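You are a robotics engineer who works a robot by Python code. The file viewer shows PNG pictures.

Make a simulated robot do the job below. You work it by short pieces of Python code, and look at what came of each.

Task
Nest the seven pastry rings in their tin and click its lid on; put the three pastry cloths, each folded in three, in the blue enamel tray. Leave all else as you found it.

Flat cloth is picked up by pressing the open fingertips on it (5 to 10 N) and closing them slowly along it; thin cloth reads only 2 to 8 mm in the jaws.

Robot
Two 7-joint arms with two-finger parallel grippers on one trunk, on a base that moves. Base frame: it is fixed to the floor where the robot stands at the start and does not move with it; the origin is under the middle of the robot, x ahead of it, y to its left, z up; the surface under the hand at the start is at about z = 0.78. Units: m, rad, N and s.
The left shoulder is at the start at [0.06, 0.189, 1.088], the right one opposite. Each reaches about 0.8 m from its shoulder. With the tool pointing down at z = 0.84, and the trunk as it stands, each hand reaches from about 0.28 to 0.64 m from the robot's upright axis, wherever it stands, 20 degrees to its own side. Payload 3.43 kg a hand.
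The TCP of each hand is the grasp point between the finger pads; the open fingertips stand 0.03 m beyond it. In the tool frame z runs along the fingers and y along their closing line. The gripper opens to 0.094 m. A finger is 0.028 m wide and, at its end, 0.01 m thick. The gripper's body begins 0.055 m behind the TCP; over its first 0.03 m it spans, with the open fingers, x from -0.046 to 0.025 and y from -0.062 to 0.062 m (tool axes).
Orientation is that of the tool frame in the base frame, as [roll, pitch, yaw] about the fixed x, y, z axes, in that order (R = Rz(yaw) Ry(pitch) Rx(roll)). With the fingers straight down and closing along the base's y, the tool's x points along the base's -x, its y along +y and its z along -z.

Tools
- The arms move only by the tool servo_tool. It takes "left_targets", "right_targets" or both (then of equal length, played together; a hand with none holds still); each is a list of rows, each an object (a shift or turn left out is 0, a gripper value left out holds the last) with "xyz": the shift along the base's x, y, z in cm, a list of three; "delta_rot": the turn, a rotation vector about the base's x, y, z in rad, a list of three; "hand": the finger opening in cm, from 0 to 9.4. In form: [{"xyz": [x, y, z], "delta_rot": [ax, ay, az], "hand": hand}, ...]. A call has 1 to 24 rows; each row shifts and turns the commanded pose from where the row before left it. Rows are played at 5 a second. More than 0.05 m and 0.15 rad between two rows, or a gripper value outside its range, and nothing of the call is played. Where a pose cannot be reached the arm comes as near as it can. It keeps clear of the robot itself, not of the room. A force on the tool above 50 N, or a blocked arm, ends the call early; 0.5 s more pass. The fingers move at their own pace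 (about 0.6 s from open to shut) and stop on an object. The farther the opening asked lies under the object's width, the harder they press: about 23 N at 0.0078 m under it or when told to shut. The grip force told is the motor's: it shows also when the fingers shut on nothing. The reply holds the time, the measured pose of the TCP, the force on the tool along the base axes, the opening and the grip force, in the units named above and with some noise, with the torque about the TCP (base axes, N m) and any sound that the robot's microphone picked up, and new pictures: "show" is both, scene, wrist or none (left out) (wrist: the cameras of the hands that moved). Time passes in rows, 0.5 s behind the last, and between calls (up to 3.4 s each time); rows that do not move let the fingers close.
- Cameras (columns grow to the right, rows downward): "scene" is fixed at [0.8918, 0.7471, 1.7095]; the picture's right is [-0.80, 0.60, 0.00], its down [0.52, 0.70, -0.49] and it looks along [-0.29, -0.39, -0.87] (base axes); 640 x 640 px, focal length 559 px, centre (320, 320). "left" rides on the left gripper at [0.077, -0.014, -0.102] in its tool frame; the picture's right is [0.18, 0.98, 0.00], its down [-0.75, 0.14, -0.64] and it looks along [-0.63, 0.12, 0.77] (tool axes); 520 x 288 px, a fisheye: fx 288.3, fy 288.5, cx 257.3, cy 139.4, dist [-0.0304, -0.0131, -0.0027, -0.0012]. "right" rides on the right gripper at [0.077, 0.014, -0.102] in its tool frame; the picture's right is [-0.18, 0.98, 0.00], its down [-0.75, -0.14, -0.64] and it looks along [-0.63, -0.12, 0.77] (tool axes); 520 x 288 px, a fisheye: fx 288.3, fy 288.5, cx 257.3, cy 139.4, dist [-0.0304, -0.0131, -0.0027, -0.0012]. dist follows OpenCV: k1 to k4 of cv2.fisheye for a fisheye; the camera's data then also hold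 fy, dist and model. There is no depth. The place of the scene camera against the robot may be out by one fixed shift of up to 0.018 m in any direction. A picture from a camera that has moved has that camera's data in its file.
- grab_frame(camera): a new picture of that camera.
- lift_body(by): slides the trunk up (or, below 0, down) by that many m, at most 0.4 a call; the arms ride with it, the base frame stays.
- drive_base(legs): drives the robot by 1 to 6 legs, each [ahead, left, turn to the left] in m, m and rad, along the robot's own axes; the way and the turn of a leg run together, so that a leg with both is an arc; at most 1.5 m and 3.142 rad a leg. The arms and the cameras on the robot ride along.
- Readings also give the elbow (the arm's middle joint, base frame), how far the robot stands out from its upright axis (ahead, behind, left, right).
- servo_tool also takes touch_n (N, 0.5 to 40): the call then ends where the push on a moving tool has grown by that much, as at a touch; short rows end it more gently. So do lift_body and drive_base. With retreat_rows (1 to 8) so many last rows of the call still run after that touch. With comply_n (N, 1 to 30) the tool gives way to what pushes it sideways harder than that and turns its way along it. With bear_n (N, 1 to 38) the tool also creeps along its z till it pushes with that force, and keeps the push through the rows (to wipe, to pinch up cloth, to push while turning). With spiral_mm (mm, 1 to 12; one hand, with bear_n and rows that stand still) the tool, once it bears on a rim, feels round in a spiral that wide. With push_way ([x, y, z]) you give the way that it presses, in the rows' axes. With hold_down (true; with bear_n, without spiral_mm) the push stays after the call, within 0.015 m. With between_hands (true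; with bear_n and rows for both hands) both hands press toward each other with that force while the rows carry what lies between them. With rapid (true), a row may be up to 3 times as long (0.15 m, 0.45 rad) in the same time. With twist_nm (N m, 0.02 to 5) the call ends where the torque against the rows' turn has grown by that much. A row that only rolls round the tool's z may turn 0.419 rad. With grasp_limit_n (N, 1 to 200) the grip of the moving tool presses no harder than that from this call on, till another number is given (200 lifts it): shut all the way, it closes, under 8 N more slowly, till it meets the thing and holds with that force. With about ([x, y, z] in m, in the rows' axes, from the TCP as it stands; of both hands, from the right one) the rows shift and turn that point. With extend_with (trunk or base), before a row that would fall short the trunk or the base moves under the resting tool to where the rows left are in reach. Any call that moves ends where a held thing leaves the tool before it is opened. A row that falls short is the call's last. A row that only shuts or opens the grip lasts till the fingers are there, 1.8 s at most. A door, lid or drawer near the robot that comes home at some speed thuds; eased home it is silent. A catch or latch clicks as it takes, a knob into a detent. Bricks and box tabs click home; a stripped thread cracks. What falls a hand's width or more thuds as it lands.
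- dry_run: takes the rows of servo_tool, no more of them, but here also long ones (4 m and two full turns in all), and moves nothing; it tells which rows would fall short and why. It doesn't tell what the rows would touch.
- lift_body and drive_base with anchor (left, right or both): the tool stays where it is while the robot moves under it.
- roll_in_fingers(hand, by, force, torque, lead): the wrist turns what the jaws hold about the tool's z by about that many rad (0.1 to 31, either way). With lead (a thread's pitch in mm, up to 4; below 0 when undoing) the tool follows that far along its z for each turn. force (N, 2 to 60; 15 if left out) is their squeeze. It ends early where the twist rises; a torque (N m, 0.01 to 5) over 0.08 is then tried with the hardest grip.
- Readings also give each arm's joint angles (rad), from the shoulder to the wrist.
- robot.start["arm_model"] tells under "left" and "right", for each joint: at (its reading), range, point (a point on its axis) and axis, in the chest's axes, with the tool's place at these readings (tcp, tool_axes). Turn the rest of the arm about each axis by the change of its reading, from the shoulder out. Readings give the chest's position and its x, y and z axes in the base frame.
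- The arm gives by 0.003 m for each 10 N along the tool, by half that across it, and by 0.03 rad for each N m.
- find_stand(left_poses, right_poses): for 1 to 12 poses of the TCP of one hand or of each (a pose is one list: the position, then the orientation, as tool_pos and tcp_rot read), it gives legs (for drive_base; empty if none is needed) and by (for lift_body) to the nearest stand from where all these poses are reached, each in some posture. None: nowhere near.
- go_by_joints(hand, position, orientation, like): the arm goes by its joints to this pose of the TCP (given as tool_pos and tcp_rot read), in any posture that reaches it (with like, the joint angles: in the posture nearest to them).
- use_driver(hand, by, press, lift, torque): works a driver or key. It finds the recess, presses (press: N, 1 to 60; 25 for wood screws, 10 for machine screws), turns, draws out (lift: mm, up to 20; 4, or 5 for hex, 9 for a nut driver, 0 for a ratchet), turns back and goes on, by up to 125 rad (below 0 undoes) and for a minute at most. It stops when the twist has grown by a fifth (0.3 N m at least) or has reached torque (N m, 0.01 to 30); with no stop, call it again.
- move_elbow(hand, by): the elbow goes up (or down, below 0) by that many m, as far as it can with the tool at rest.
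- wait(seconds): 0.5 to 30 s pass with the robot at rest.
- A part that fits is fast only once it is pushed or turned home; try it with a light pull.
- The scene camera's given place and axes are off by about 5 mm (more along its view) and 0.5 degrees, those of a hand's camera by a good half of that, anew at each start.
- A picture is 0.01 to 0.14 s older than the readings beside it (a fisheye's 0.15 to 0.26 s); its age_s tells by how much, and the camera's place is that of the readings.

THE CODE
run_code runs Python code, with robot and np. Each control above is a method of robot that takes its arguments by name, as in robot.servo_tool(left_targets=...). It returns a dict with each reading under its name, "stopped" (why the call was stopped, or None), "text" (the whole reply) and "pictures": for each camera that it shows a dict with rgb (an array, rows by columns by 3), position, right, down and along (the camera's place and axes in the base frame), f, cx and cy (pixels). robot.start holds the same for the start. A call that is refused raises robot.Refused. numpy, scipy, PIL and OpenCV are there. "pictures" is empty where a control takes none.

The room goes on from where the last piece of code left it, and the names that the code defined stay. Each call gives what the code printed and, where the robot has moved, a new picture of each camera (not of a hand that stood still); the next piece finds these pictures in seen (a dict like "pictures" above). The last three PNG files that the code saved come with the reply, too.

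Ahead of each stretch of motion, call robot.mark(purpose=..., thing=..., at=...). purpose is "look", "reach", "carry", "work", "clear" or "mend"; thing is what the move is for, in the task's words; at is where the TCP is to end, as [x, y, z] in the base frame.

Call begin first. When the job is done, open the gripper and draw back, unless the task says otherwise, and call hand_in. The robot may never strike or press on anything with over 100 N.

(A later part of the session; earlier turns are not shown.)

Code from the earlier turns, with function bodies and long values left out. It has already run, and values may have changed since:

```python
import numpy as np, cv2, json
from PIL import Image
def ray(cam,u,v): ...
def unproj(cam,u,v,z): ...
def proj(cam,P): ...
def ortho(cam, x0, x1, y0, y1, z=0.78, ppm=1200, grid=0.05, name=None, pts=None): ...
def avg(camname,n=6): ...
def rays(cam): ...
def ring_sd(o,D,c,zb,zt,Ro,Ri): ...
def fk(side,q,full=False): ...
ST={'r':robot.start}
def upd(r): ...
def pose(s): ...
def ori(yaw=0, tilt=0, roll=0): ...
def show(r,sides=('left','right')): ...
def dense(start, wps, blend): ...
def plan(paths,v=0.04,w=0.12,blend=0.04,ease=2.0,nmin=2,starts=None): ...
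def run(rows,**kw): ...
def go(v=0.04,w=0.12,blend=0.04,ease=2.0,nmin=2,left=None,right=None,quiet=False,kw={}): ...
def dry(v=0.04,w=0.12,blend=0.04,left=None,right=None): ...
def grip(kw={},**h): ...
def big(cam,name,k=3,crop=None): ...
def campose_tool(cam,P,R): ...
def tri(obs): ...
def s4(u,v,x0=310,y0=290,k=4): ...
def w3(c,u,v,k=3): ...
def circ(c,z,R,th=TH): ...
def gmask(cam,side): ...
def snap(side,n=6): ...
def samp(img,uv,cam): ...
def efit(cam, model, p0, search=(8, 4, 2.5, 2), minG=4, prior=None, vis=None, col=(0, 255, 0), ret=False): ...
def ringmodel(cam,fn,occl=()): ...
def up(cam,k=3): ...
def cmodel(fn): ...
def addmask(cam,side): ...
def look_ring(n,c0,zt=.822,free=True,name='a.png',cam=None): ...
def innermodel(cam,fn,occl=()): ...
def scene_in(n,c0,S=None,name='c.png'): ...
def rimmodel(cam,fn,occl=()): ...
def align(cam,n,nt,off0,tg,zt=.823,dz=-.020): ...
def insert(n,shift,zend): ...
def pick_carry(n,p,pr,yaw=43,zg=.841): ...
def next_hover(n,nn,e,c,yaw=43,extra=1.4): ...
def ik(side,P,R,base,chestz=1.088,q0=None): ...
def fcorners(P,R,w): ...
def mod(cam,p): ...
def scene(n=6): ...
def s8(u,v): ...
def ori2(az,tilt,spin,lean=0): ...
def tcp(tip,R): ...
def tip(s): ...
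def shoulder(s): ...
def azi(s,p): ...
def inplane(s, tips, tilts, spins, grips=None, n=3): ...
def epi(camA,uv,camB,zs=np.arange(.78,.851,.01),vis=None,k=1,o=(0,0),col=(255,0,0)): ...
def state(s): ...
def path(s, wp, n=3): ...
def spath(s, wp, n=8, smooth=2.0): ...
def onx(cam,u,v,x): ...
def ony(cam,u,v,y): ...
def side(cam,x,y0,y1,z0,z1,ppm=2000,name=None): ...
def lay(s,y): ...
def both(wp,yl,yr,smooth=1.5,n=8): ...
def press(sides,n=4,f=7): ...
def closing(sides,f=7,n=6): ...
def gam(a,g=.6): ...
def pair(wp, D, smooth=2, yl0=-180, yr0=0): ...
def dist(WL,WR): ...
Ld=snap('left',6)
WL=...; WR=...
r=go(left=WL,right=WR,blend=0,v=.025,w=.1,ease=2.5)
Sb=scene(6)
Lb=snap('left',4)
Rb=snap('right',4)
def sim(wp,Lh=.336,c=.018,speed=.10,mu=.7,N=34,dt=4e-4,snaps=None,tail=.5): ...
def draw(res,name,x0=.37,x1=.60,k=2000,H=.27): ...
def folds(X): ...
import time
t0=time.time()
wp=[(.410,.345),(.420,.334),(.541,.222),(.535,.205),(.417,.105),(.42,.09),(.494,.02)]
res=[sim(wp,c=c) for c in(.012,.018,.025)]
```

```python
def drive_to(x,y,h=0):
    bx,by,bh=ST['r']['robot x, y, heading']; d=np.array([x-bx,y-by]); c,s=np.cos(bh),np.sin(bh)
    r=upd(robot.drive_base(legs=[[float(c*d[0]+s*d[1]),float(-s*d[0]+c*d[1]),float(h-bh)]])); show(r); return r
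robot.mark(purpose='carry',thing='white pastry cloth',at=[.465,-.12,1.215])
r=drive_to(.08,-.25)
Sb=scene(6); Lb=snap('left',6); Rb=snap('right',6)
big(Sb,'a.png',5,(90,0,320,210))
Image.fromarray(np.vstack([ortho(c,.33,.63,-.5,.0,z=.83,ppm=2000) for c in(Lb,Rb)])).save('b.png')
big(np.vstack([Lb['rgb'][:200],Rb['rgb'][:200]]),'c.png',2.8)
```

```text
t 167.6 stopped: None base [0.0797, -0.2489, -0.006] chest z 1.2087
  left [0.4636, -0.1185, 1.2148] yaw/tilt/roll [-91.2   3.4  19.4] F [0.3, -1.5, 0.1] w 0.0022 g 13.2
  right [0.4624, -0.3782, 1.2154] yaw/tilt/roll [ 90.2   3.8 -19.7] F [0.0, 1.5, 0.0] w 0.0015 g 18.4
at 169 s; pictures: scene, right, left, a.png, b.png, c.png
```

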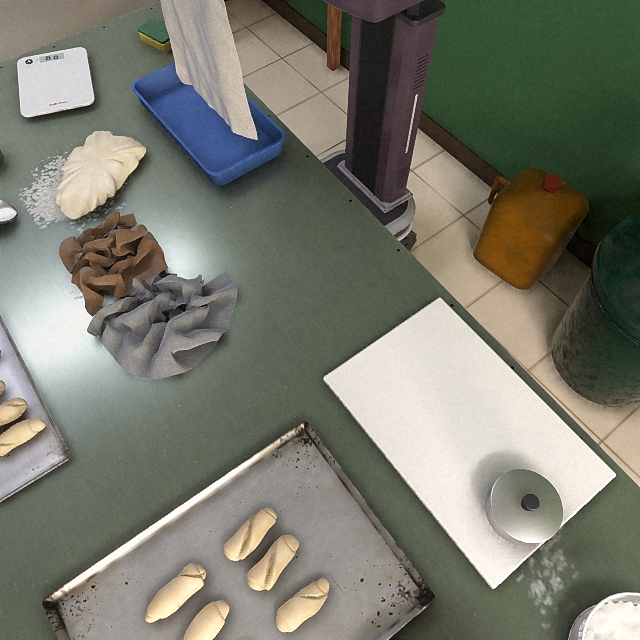

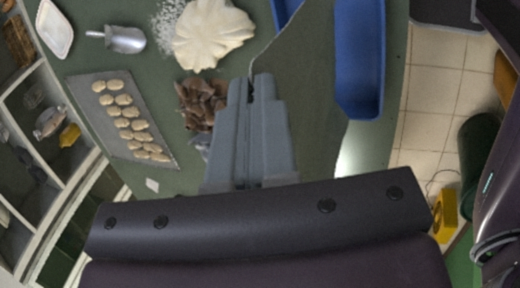

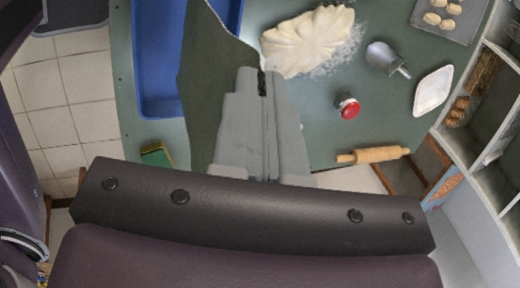

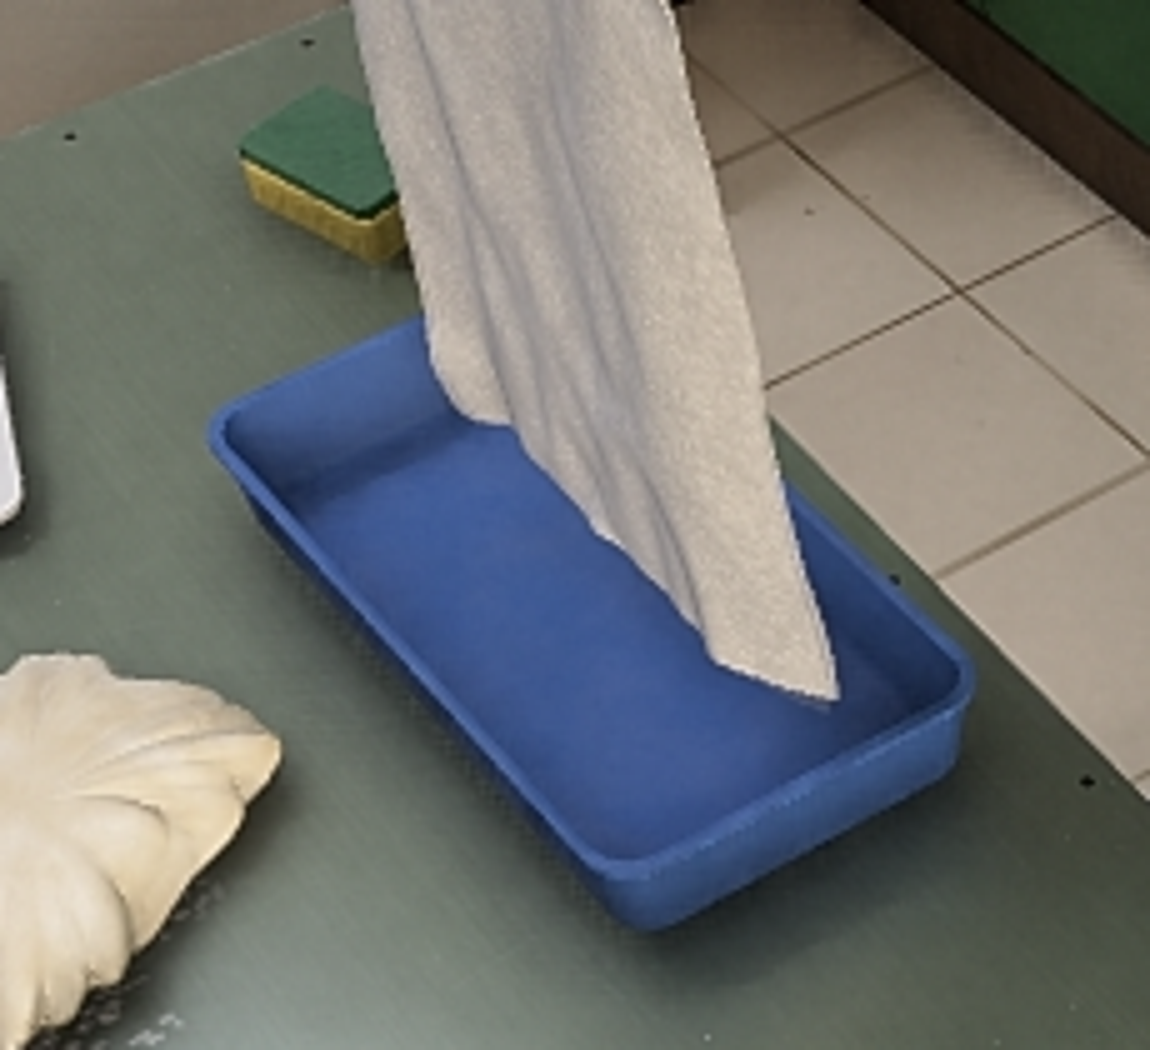

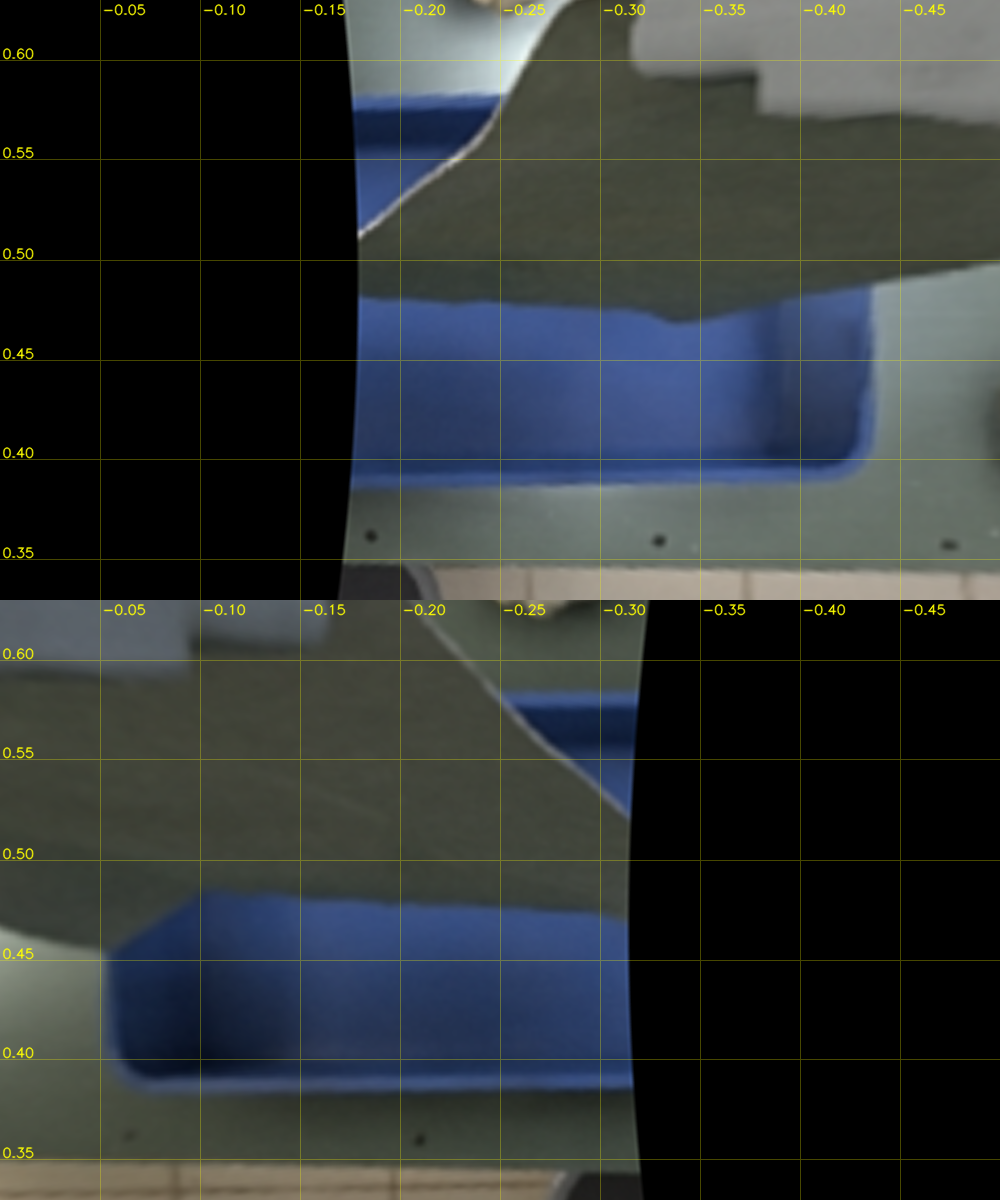

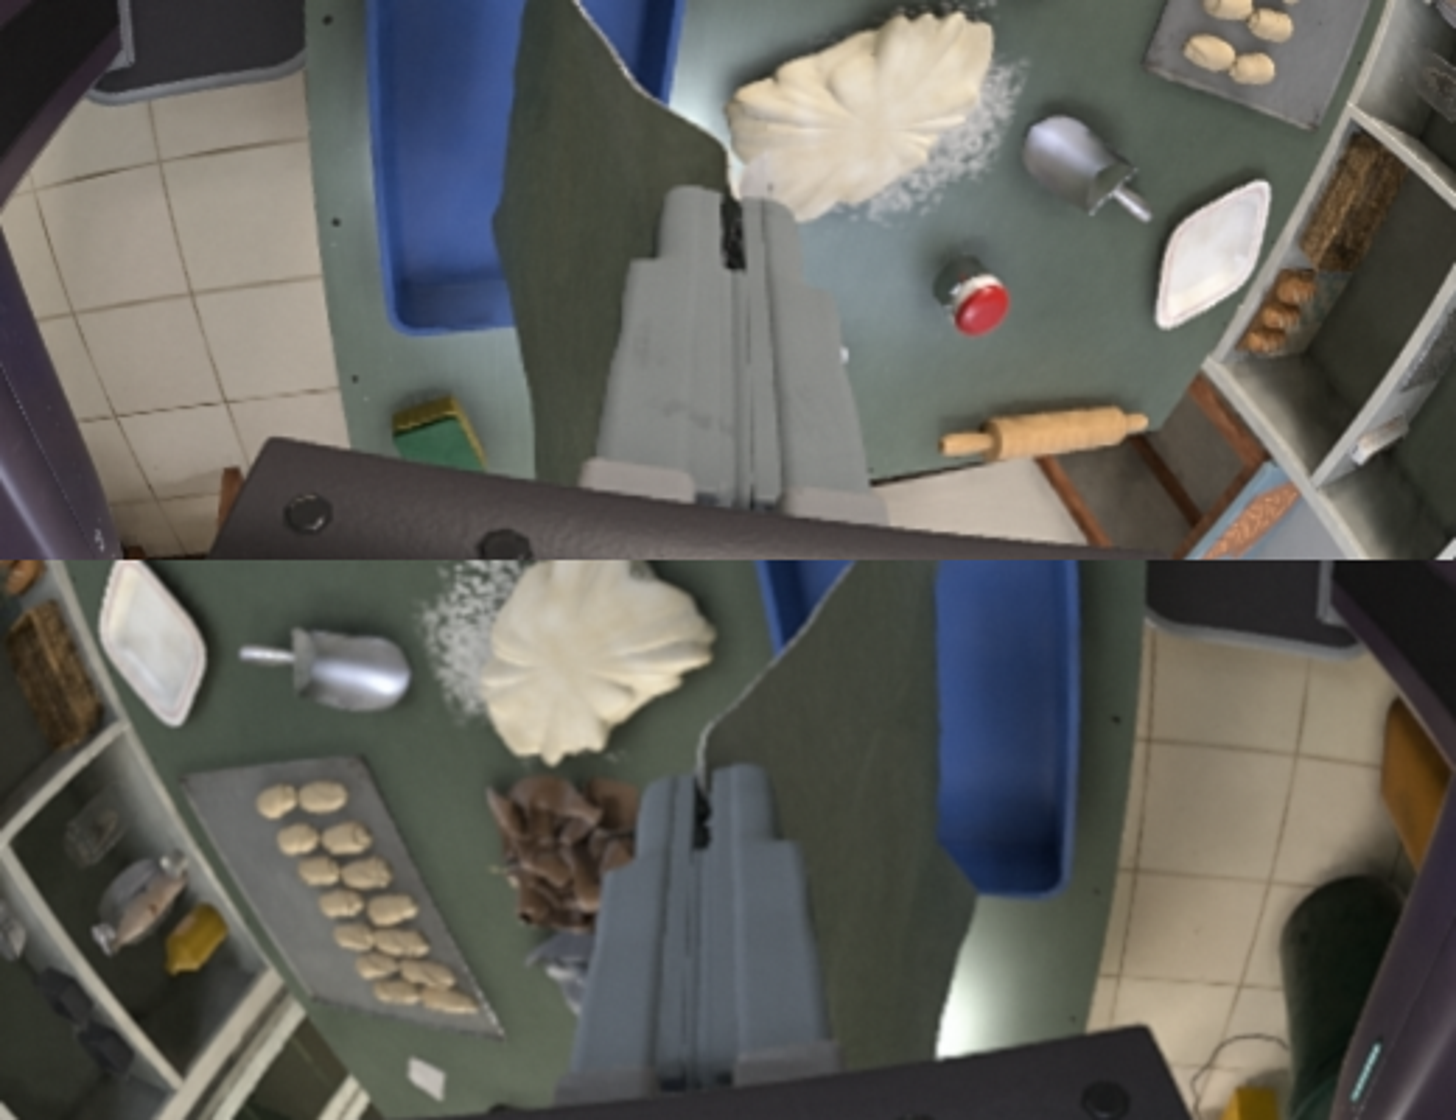

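```python
print(tri([(Sb,90+838/5,700/5),(Rb,978/2.8-.5,340/2.8-.5)]))
print(tri([(Sb,90+715/5,662/5),(Rb,940/2.8-.5,285/2.8-.5)]))
print(tri([(Sb,90+515/5,428/5),(Lb,493/2.8-.5,215/2.8-.5)]))
print(tip('left'),tip('right'))
wp=[(.43,.36),(.412,.333),(.432,.326),(.548,.222),(.542,.205),(.414,.100),(.418,.088),(.490,.02)]
res=[sim(wp,c=c) for c in(.012,.018,.025)]; print([folds(o[-1]) for o in res]); draw(res,'a.png')
```

```text
(array([ 0.45202814, -0.07396414,  0.8602881 ]), [0.5, 0.5])
(array([ 0.47987209, -0.1229488 ,  0.86147202]), [2.0, 2.0])
(array([ 0.46635662, -0.32034216,  0.84964313]), [0.9, 0.9])
[ 0.47352795 -0.12037539  1.18655254] [ 0.47249901 -0.37629873  1.18721498]
[array([0.429, 0.536, 0.429, 0.49 , 0.017]), array([0.431, 0.554, 0.43 , 0.49 , 0.018]), array([0.403, 0.534, 0.426, 0.49 , 0.023])]
at 169 s; pictures: a.png
```

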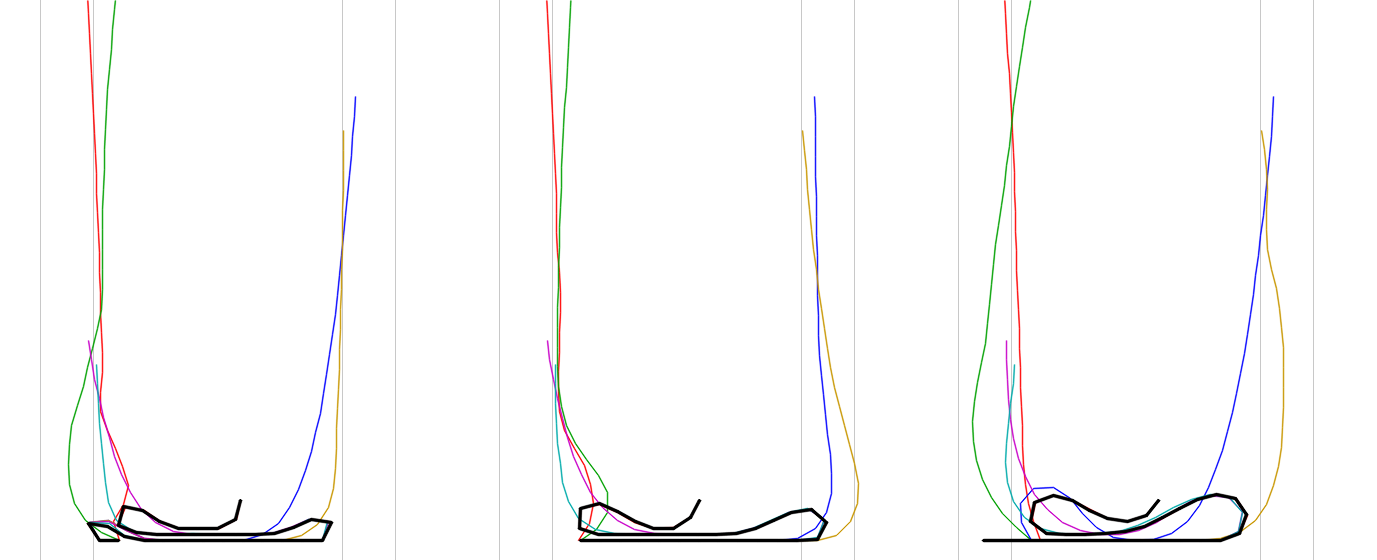

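```python
ZF=.784
def zz(wp,yc,D,dzl=0,dxl=0,zf=ZF,smooth=1.2):
    # wp: (x, height over the floor, tilt[, share of the left hand's offset that has turned from z into x])
    L=[([w[0]+dxl*(w[3] if len(w)>3 else 0),yc+D/2,zf+w[1]+dzl*(1-(w[3] if len(w)>3 else 0))],w[2],-90) for w in wp]
    R_=[([w[0],yc-D/2,zf+w[1]],w[2],90) for w in wp]
    return spath('left',L,smooth=smooth),spath('right',R_,smooth=smooth)
YC,D=-.253,.252
robot.mark(purpose='work',thing='white pastry cloth',at=[.545,YC+D/2,1.03])
WL,WR=zz([(.44,.368,16),(.419,.346,14)],YC,D,-.008)
r=go(left=WL,right=WR,blend=0,v=.012,ease=2.5)
S1=scene(6); Lb=snap('left',3); Rb=snap('right',3)
big(S1,'a.png',6,(120,0,310,200)); big(np.vstack([Lb['rgb'][:200],Rb['rgb'][:200]]),'c.png',2.8)
```

```text
rows 10
t 170.8 stopped: None base [0.0797, -0.2489, -0.006] chest z 1.2088
  left [0.4113, -0.1238, 1.151] yaw/tilt/roll [-90.5   3.3  13.7] F [0.4, -0.6, -0.1] w 0.0022 g 13.2
  right [0.4109, -0.3795, 1.1587] yaw/tilt/roll [ 90.    2.7 -13.8] F [-0.1, 0.8, 0.2] w 0.0015 g 19.0
  * left joints allow a turn about the tool's z of [1.571, -4.363]
  * right joints allow a turn about the tool's z of [4.363, -1.571]
at 171 s; pictures: scene, right, left, a.png, c.png
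```

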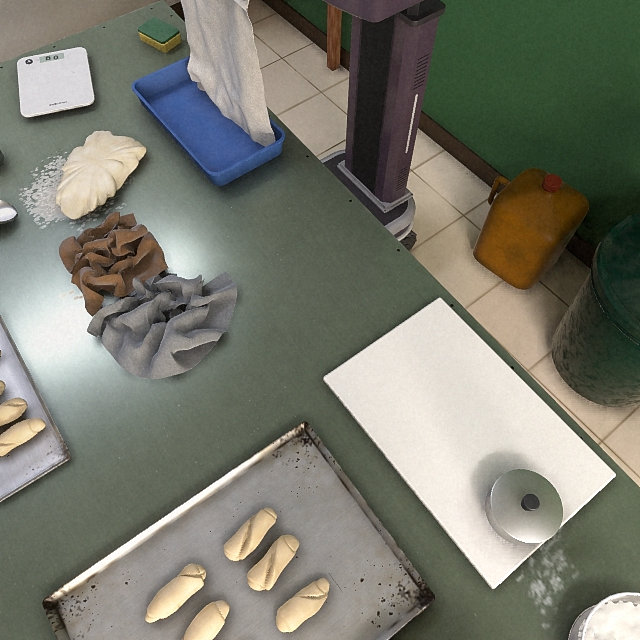

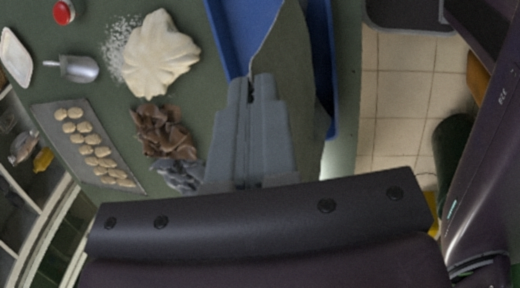

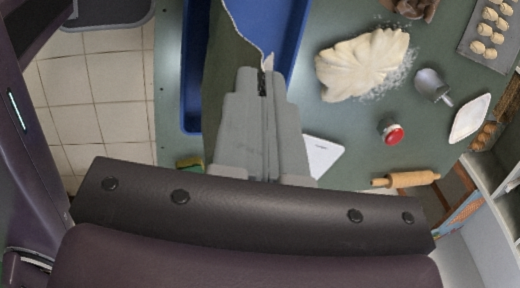

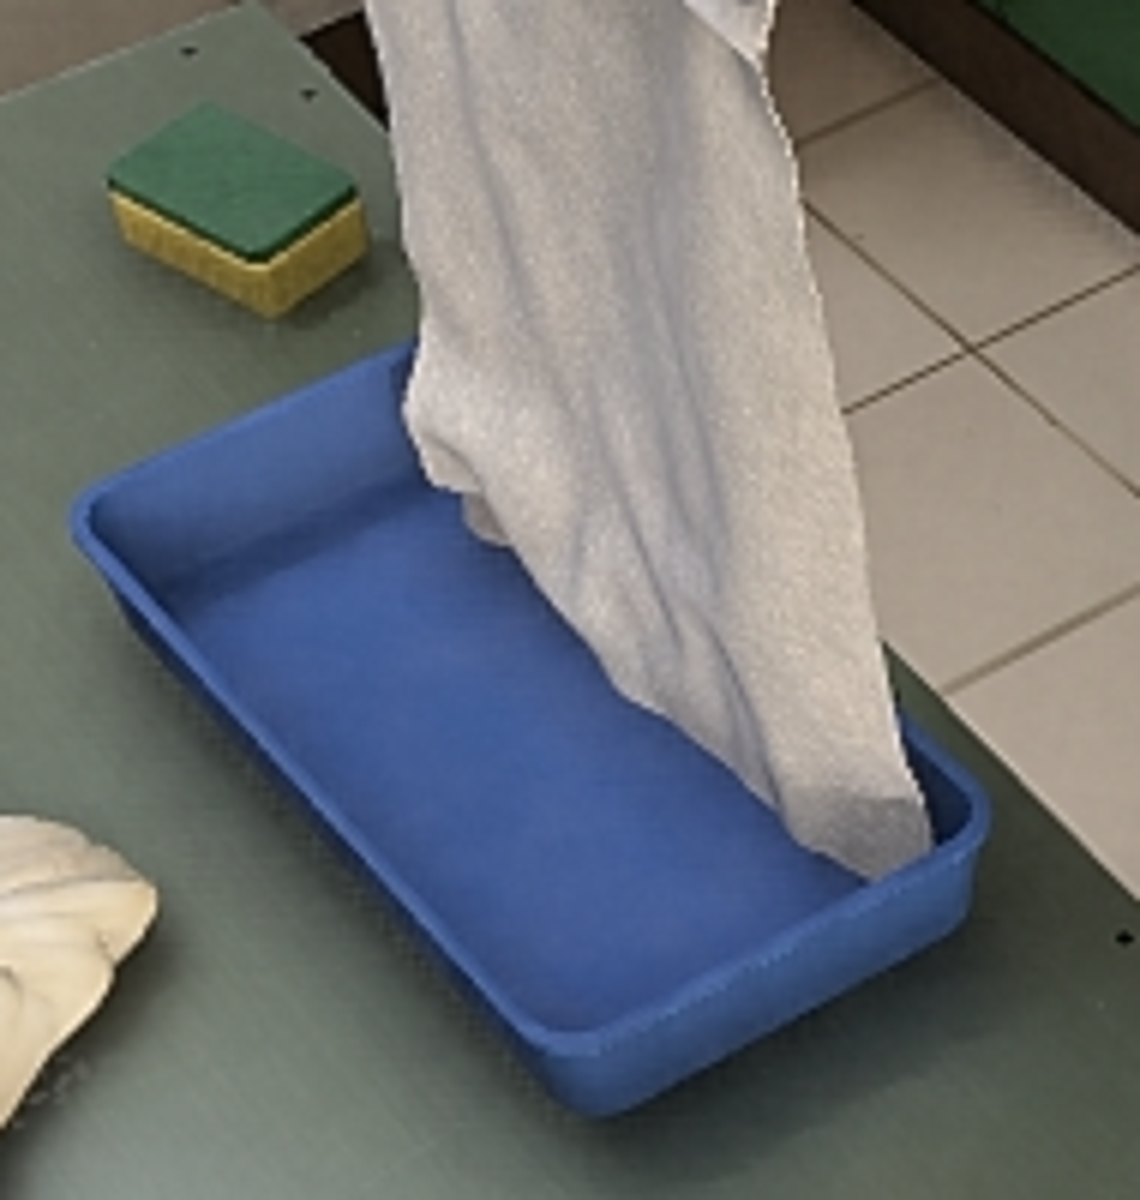

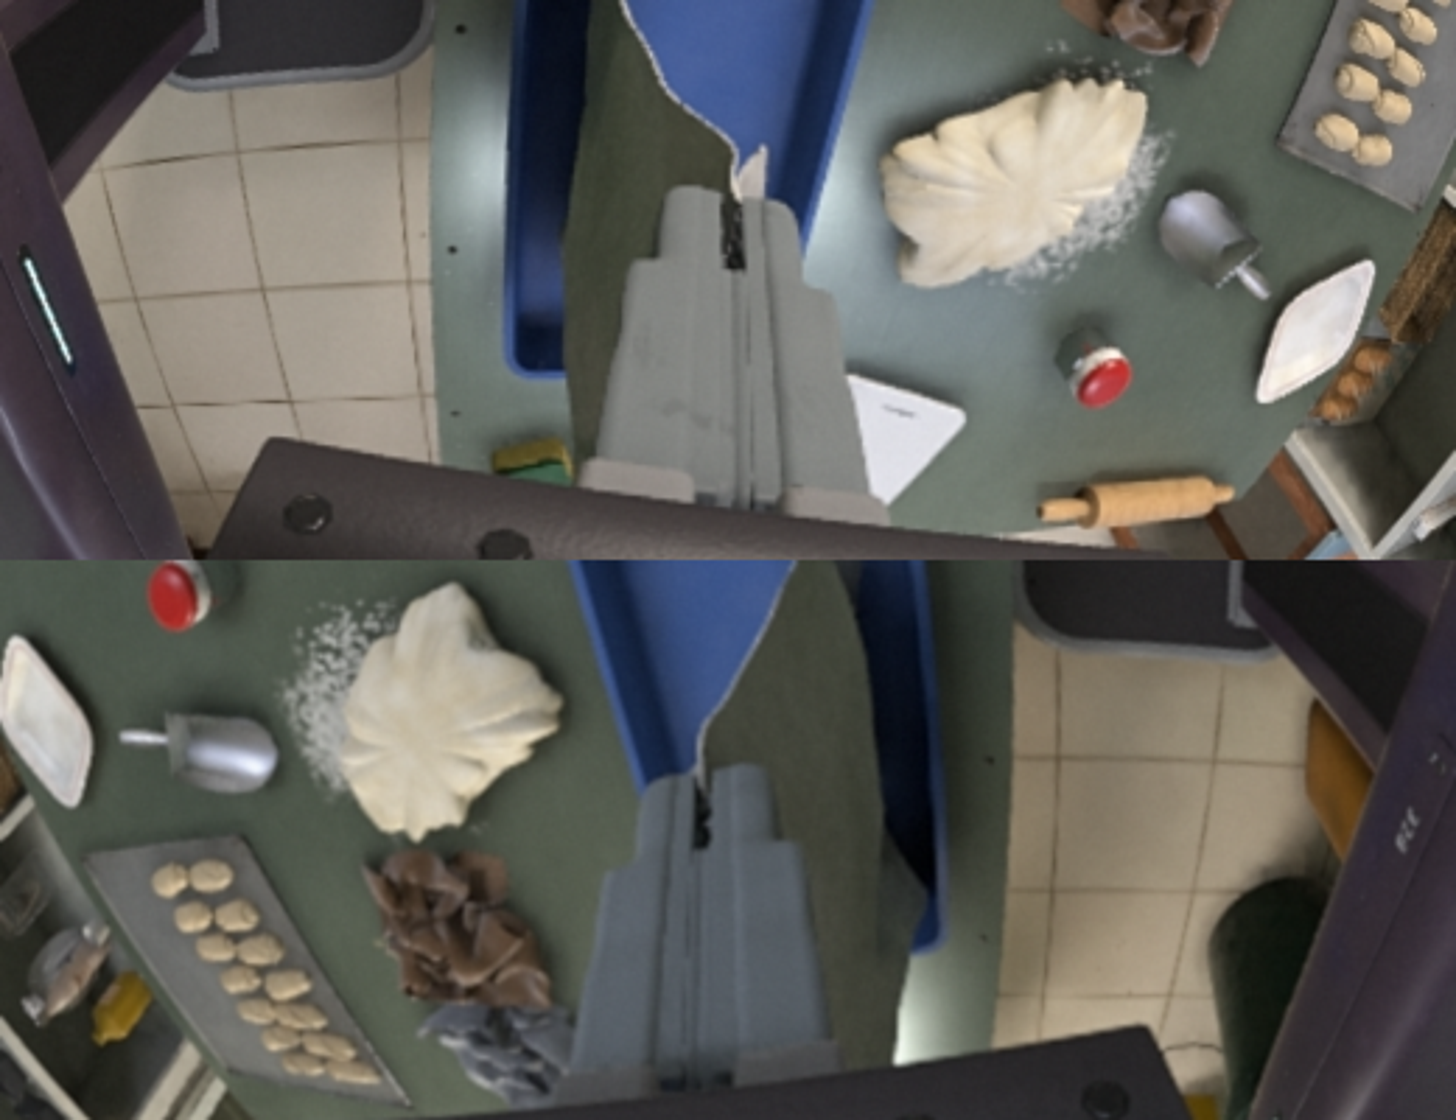

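```python
WL,WR=zz([(.446,.348,14),(.50,.290,11),(.553,.232,8)],YC,D,-.008)
r=go(left=WL,right=WR,blend=0,v=.013,ease=2)
S1=scene(6); Lb=snap('left',3); Rb=snap('right',3)
big(S1,'a.png',6,(120,0,310,200)); big(np.vstack([Lb['rgb'][:200],Rb['rgb'][:200]]),'c.png',2.8)
Image.fromarray(np.vstack([ortho(c,.36,.61,-.47,-.02,z=.787,ppm=2000) for c in(S1,Lb,Rb)])).save('b.png')
```

```text
rows 17
t 174.9 stopped: None base [0.0797, -0.2489, -0.006] chest z 1.2089
  left [0.5494, -0.1271, 1.0376] yaw/tilt/roll [-90.1   1.4   8. ] F [0.0, -0.1, 0.4] w 0.0022 g 13.3
  right [0.5494, -0.3793, 1.0461] yaw/tilt/roll [90.3  1.4 -8.1] F [-0.2, 0.6, 0.3] w 0.0015 g 18.7
  * left joints allow a turn about the tool's z of [1.571, -4.363]
  * right joints allow a turn about the tool's z of [4.363, -1.571]
at 175 s; pictures: scene, right, left, a.png, c.png, b.png
```

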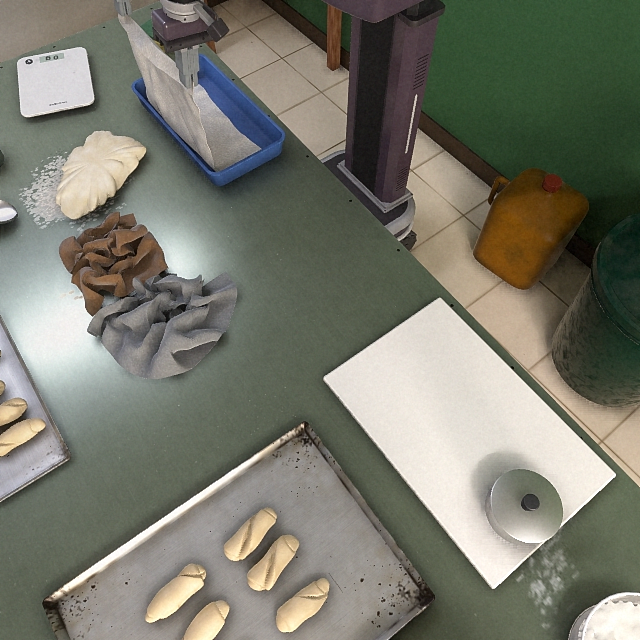

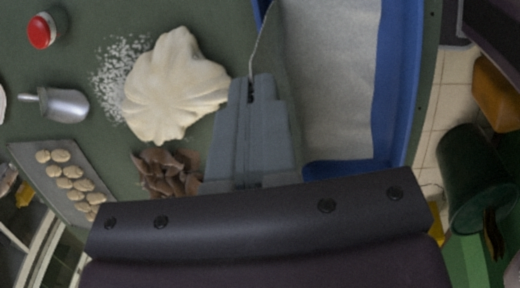

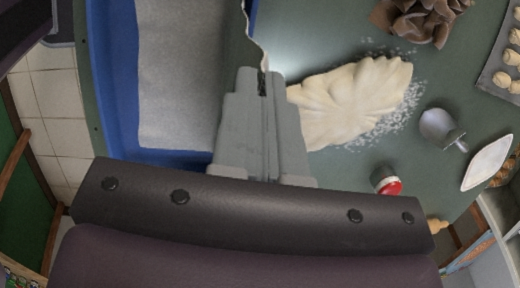

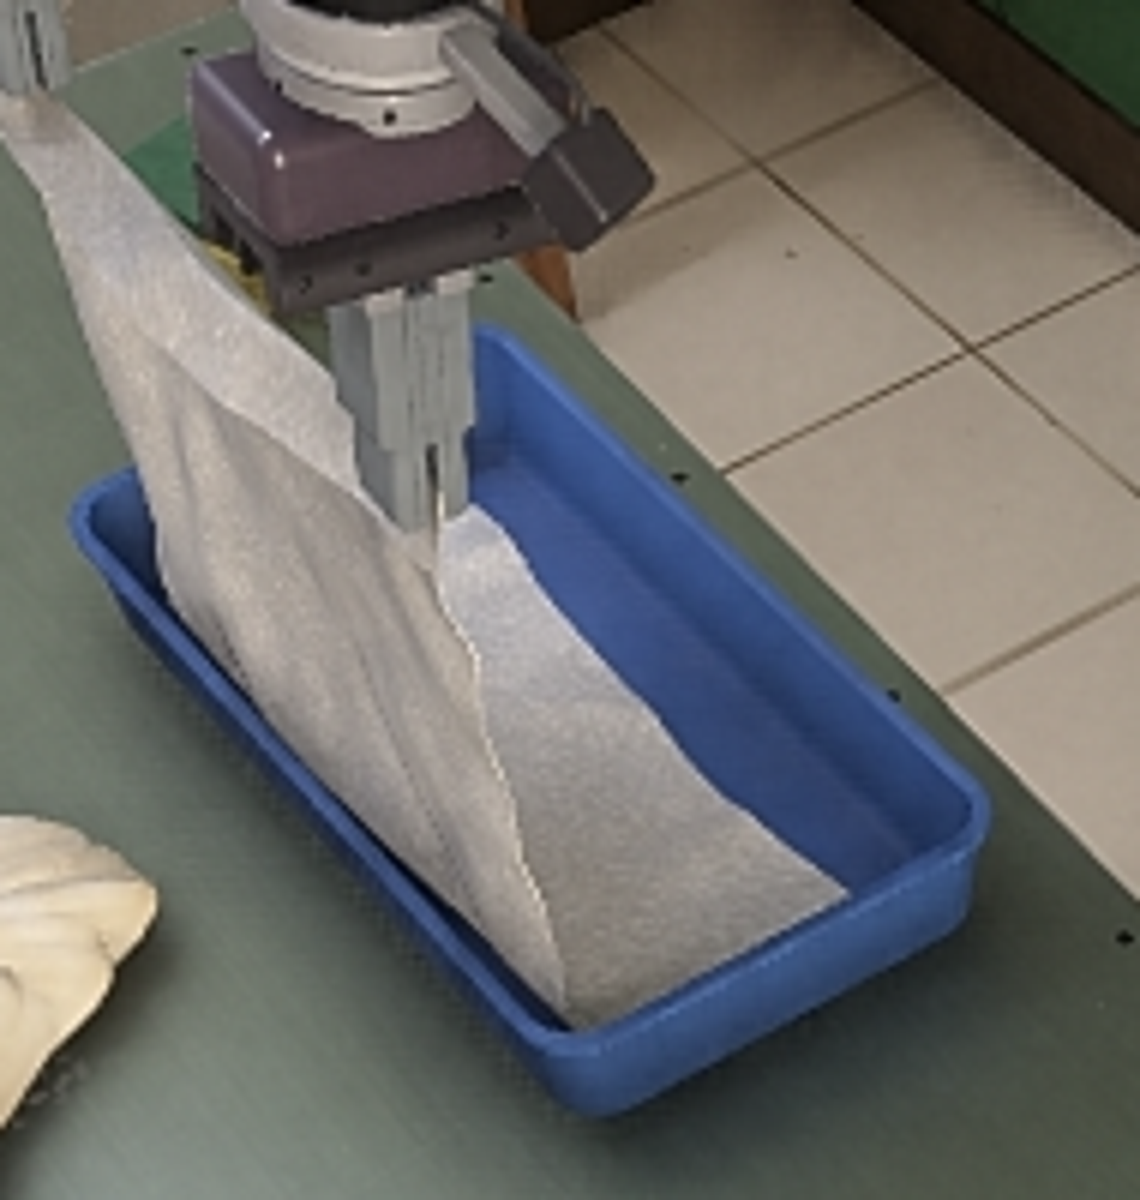

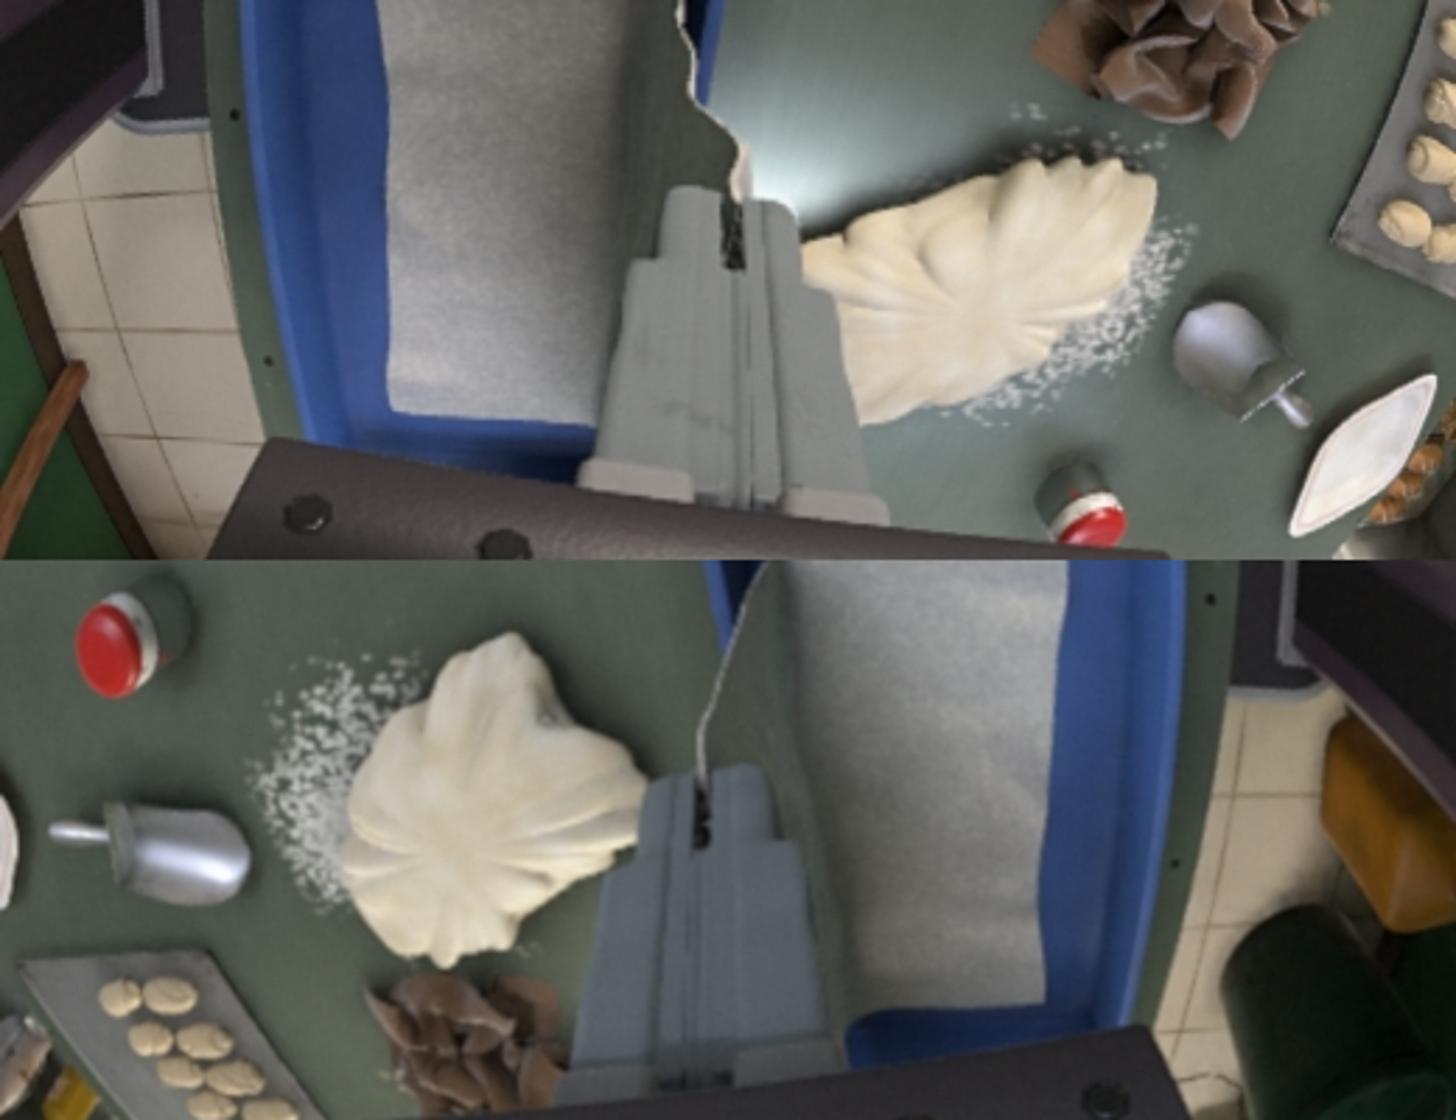

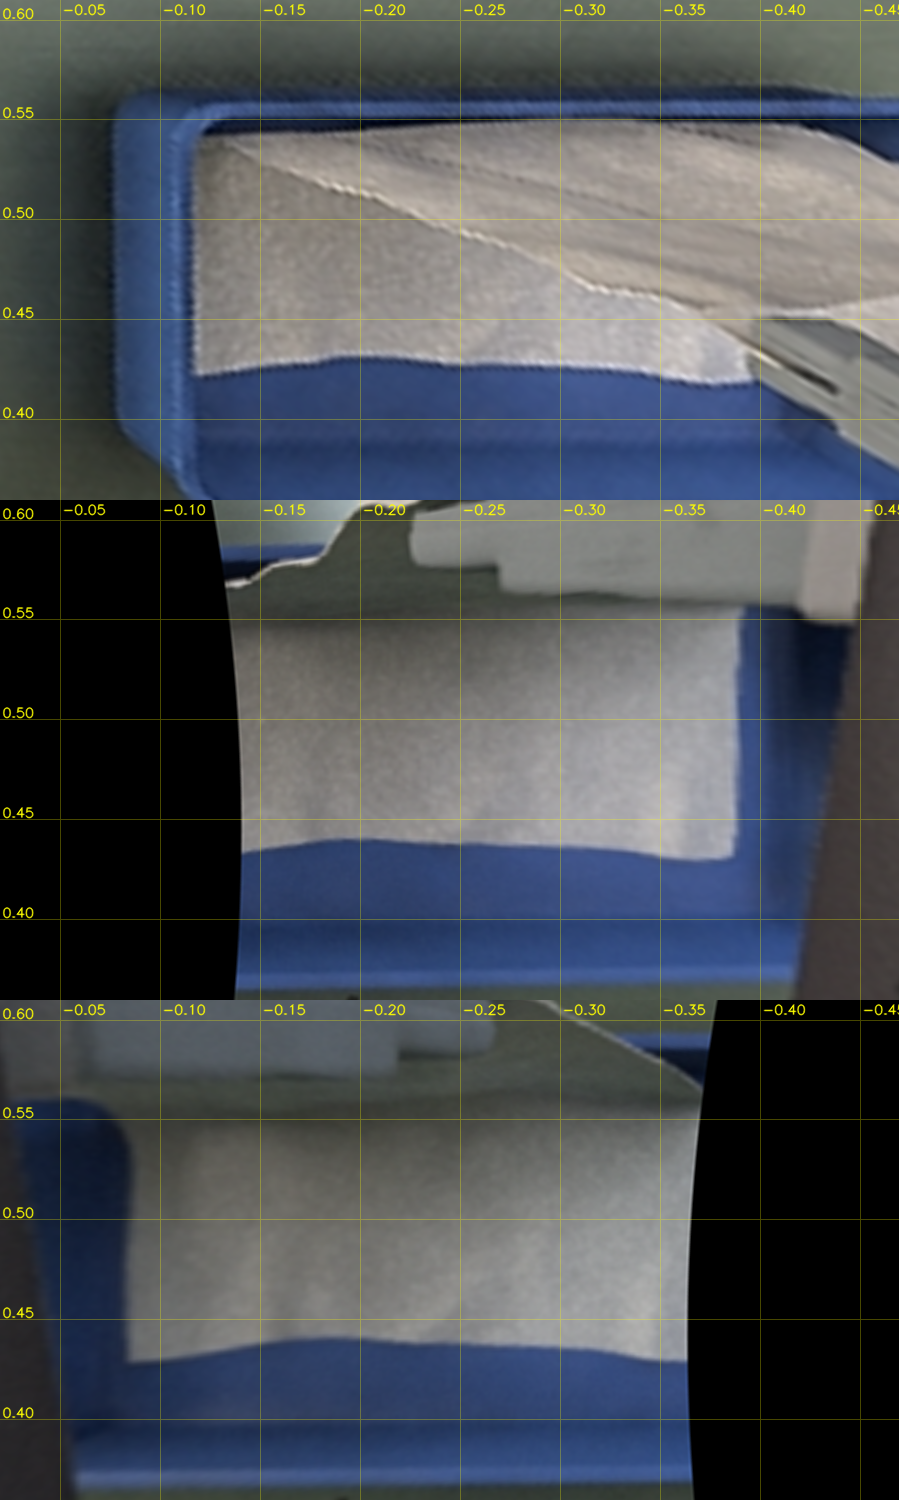

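```python
print(tip('left'),tip('right'))
```

```text
[ 0.5535729  -0.12782042  1.00790037] [ 0.55362999 -0.37853729  1.01640951]
at 175 s; pictures: none, as the robot has not moved
```

```python
S=scene(4); big(S,'s.png',2.2,crop=(120,60,640,420))
L=snap('left',3); R=snap('right',3)
big(np.vstack([L['rgb'],R['rgb']]),'w.png',2)
print(ST['r']['text'])
```

```text
clock: 174.9
left_tool_pos: [0.5494, -0.1271, 1.0376]
left_tcp_rot: [3.002, 0.024, 1.569]
left_ft_force: [0.0, -0.1, 0.4]
left_torque: [-0.02, 0.01, -0.01]
left_width: 0.0022
left_grasp_force: 13.3
left_joint angles: [-0.166, 0.454, 0.3, 1.782, 0.0, 0.464, -1.405]
left_elbow: [0.338, -0.0921, 1.4441]
right_tool_pos: [0.5494, -0.3793, 1.0461]
right_tcp_rot: [-3.0, 0.025, -1.566]
right_ft_force: [-0.2, 0.6, 0.3]
right_torque: [-0.03, -0.04, -0.01]
right_width: 0.0015
right_grasp_force: 18.7
right_joint angles: [-0.134, 0.59, -0.01, 1.969, 0.014, 0.449, -1.454]
right_elbow: [0.34, -0.4081, 1.4549]
left joints allow a turn about the tool's z of: [1.571, -4.363]
right joints allow a turn about the tool's z of: [4.363, -1.571]
trunk travel left (down, up): [-0.781, 0.209]
robot x, y, heading: [0.0797, -0.2489, -0.006]
stands out: [0.51, 0.24, 0.26, 0.26]
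chest position: [0.0797, -0.2468, 1.2089]
chest axes: [[1.0, -0.0009, -0.0019], [0.0009, 1.0, 0.0], [0.0019, 0.0, 1.0]]
at 175 s; pictures: s.png, w.png
```

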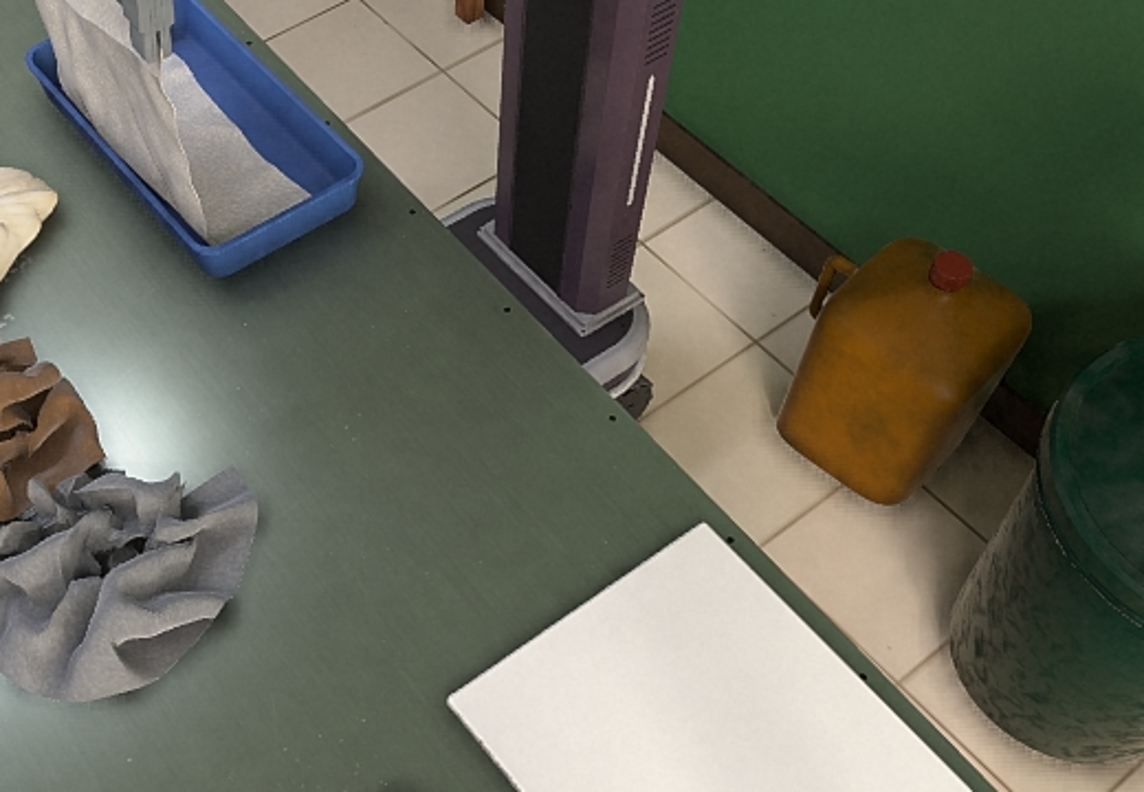

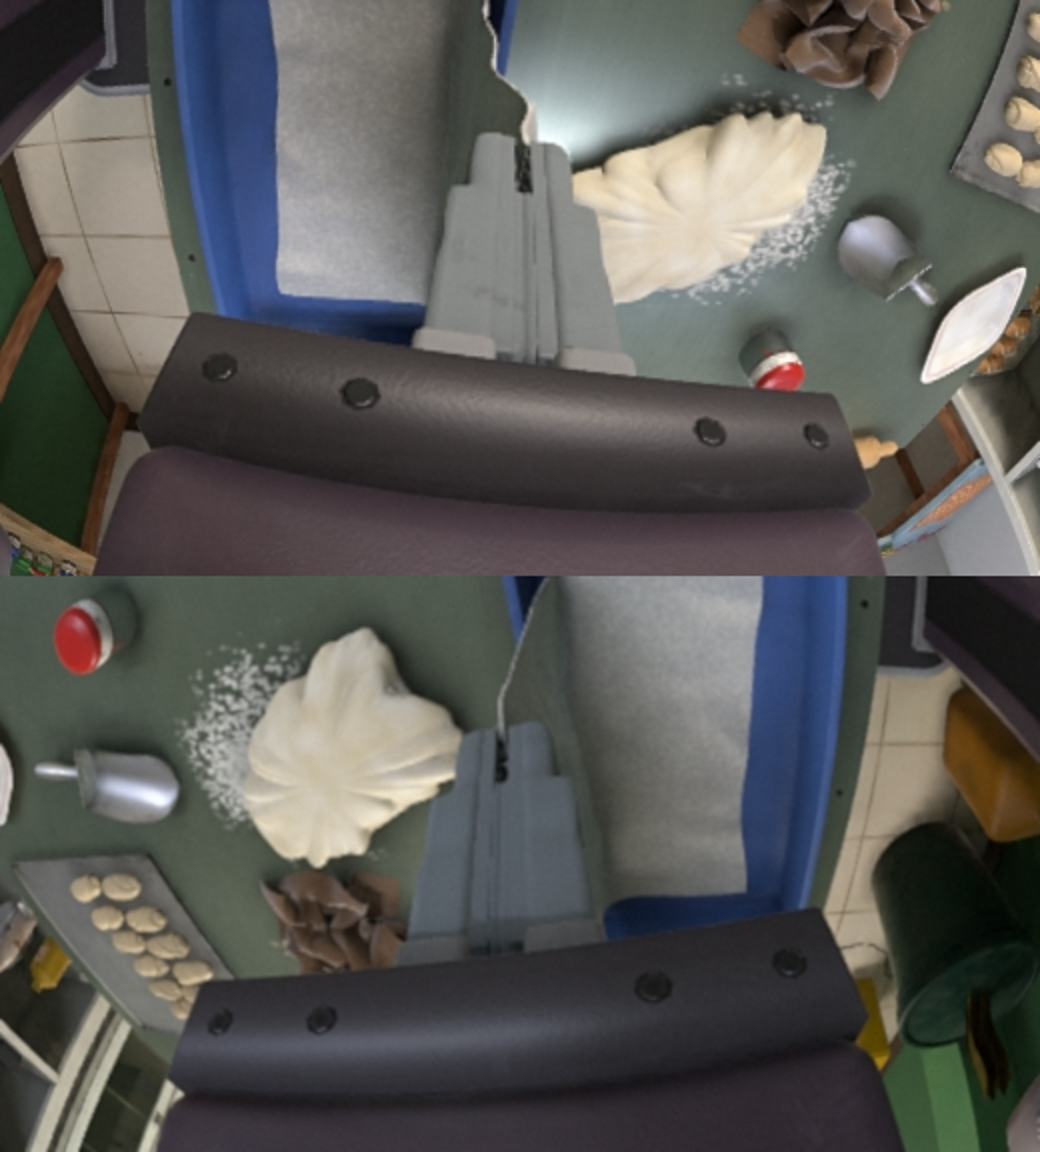

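```python
pre=[(.44,.368),(.419,.346),(.446,.348),(.50,.29),(.553,.232)]
res=[]
for tailwp in ([(.547,.213),(.425,.108),(.428,.095),(.505,.02)],[(.547,.213),(.425,.108),(.430,.09),(.512,.015)],[(.545,.212),(.42,.105),(.43,.085),(.51,.015)]):
    o=sim(pre+tailwp,Lh=.343,speed=.15); res.append(o[3:]); print(folds(o[-1]))
draw(res,'d.png')
```

```text
[0.406 0.545 0.435 0.505 0.018]
[0.406 0.545 0.438 0.512 0.018]
[0.406 0.544 0.436 0.51  0.018]
at 175 s; pictures: d.png
```

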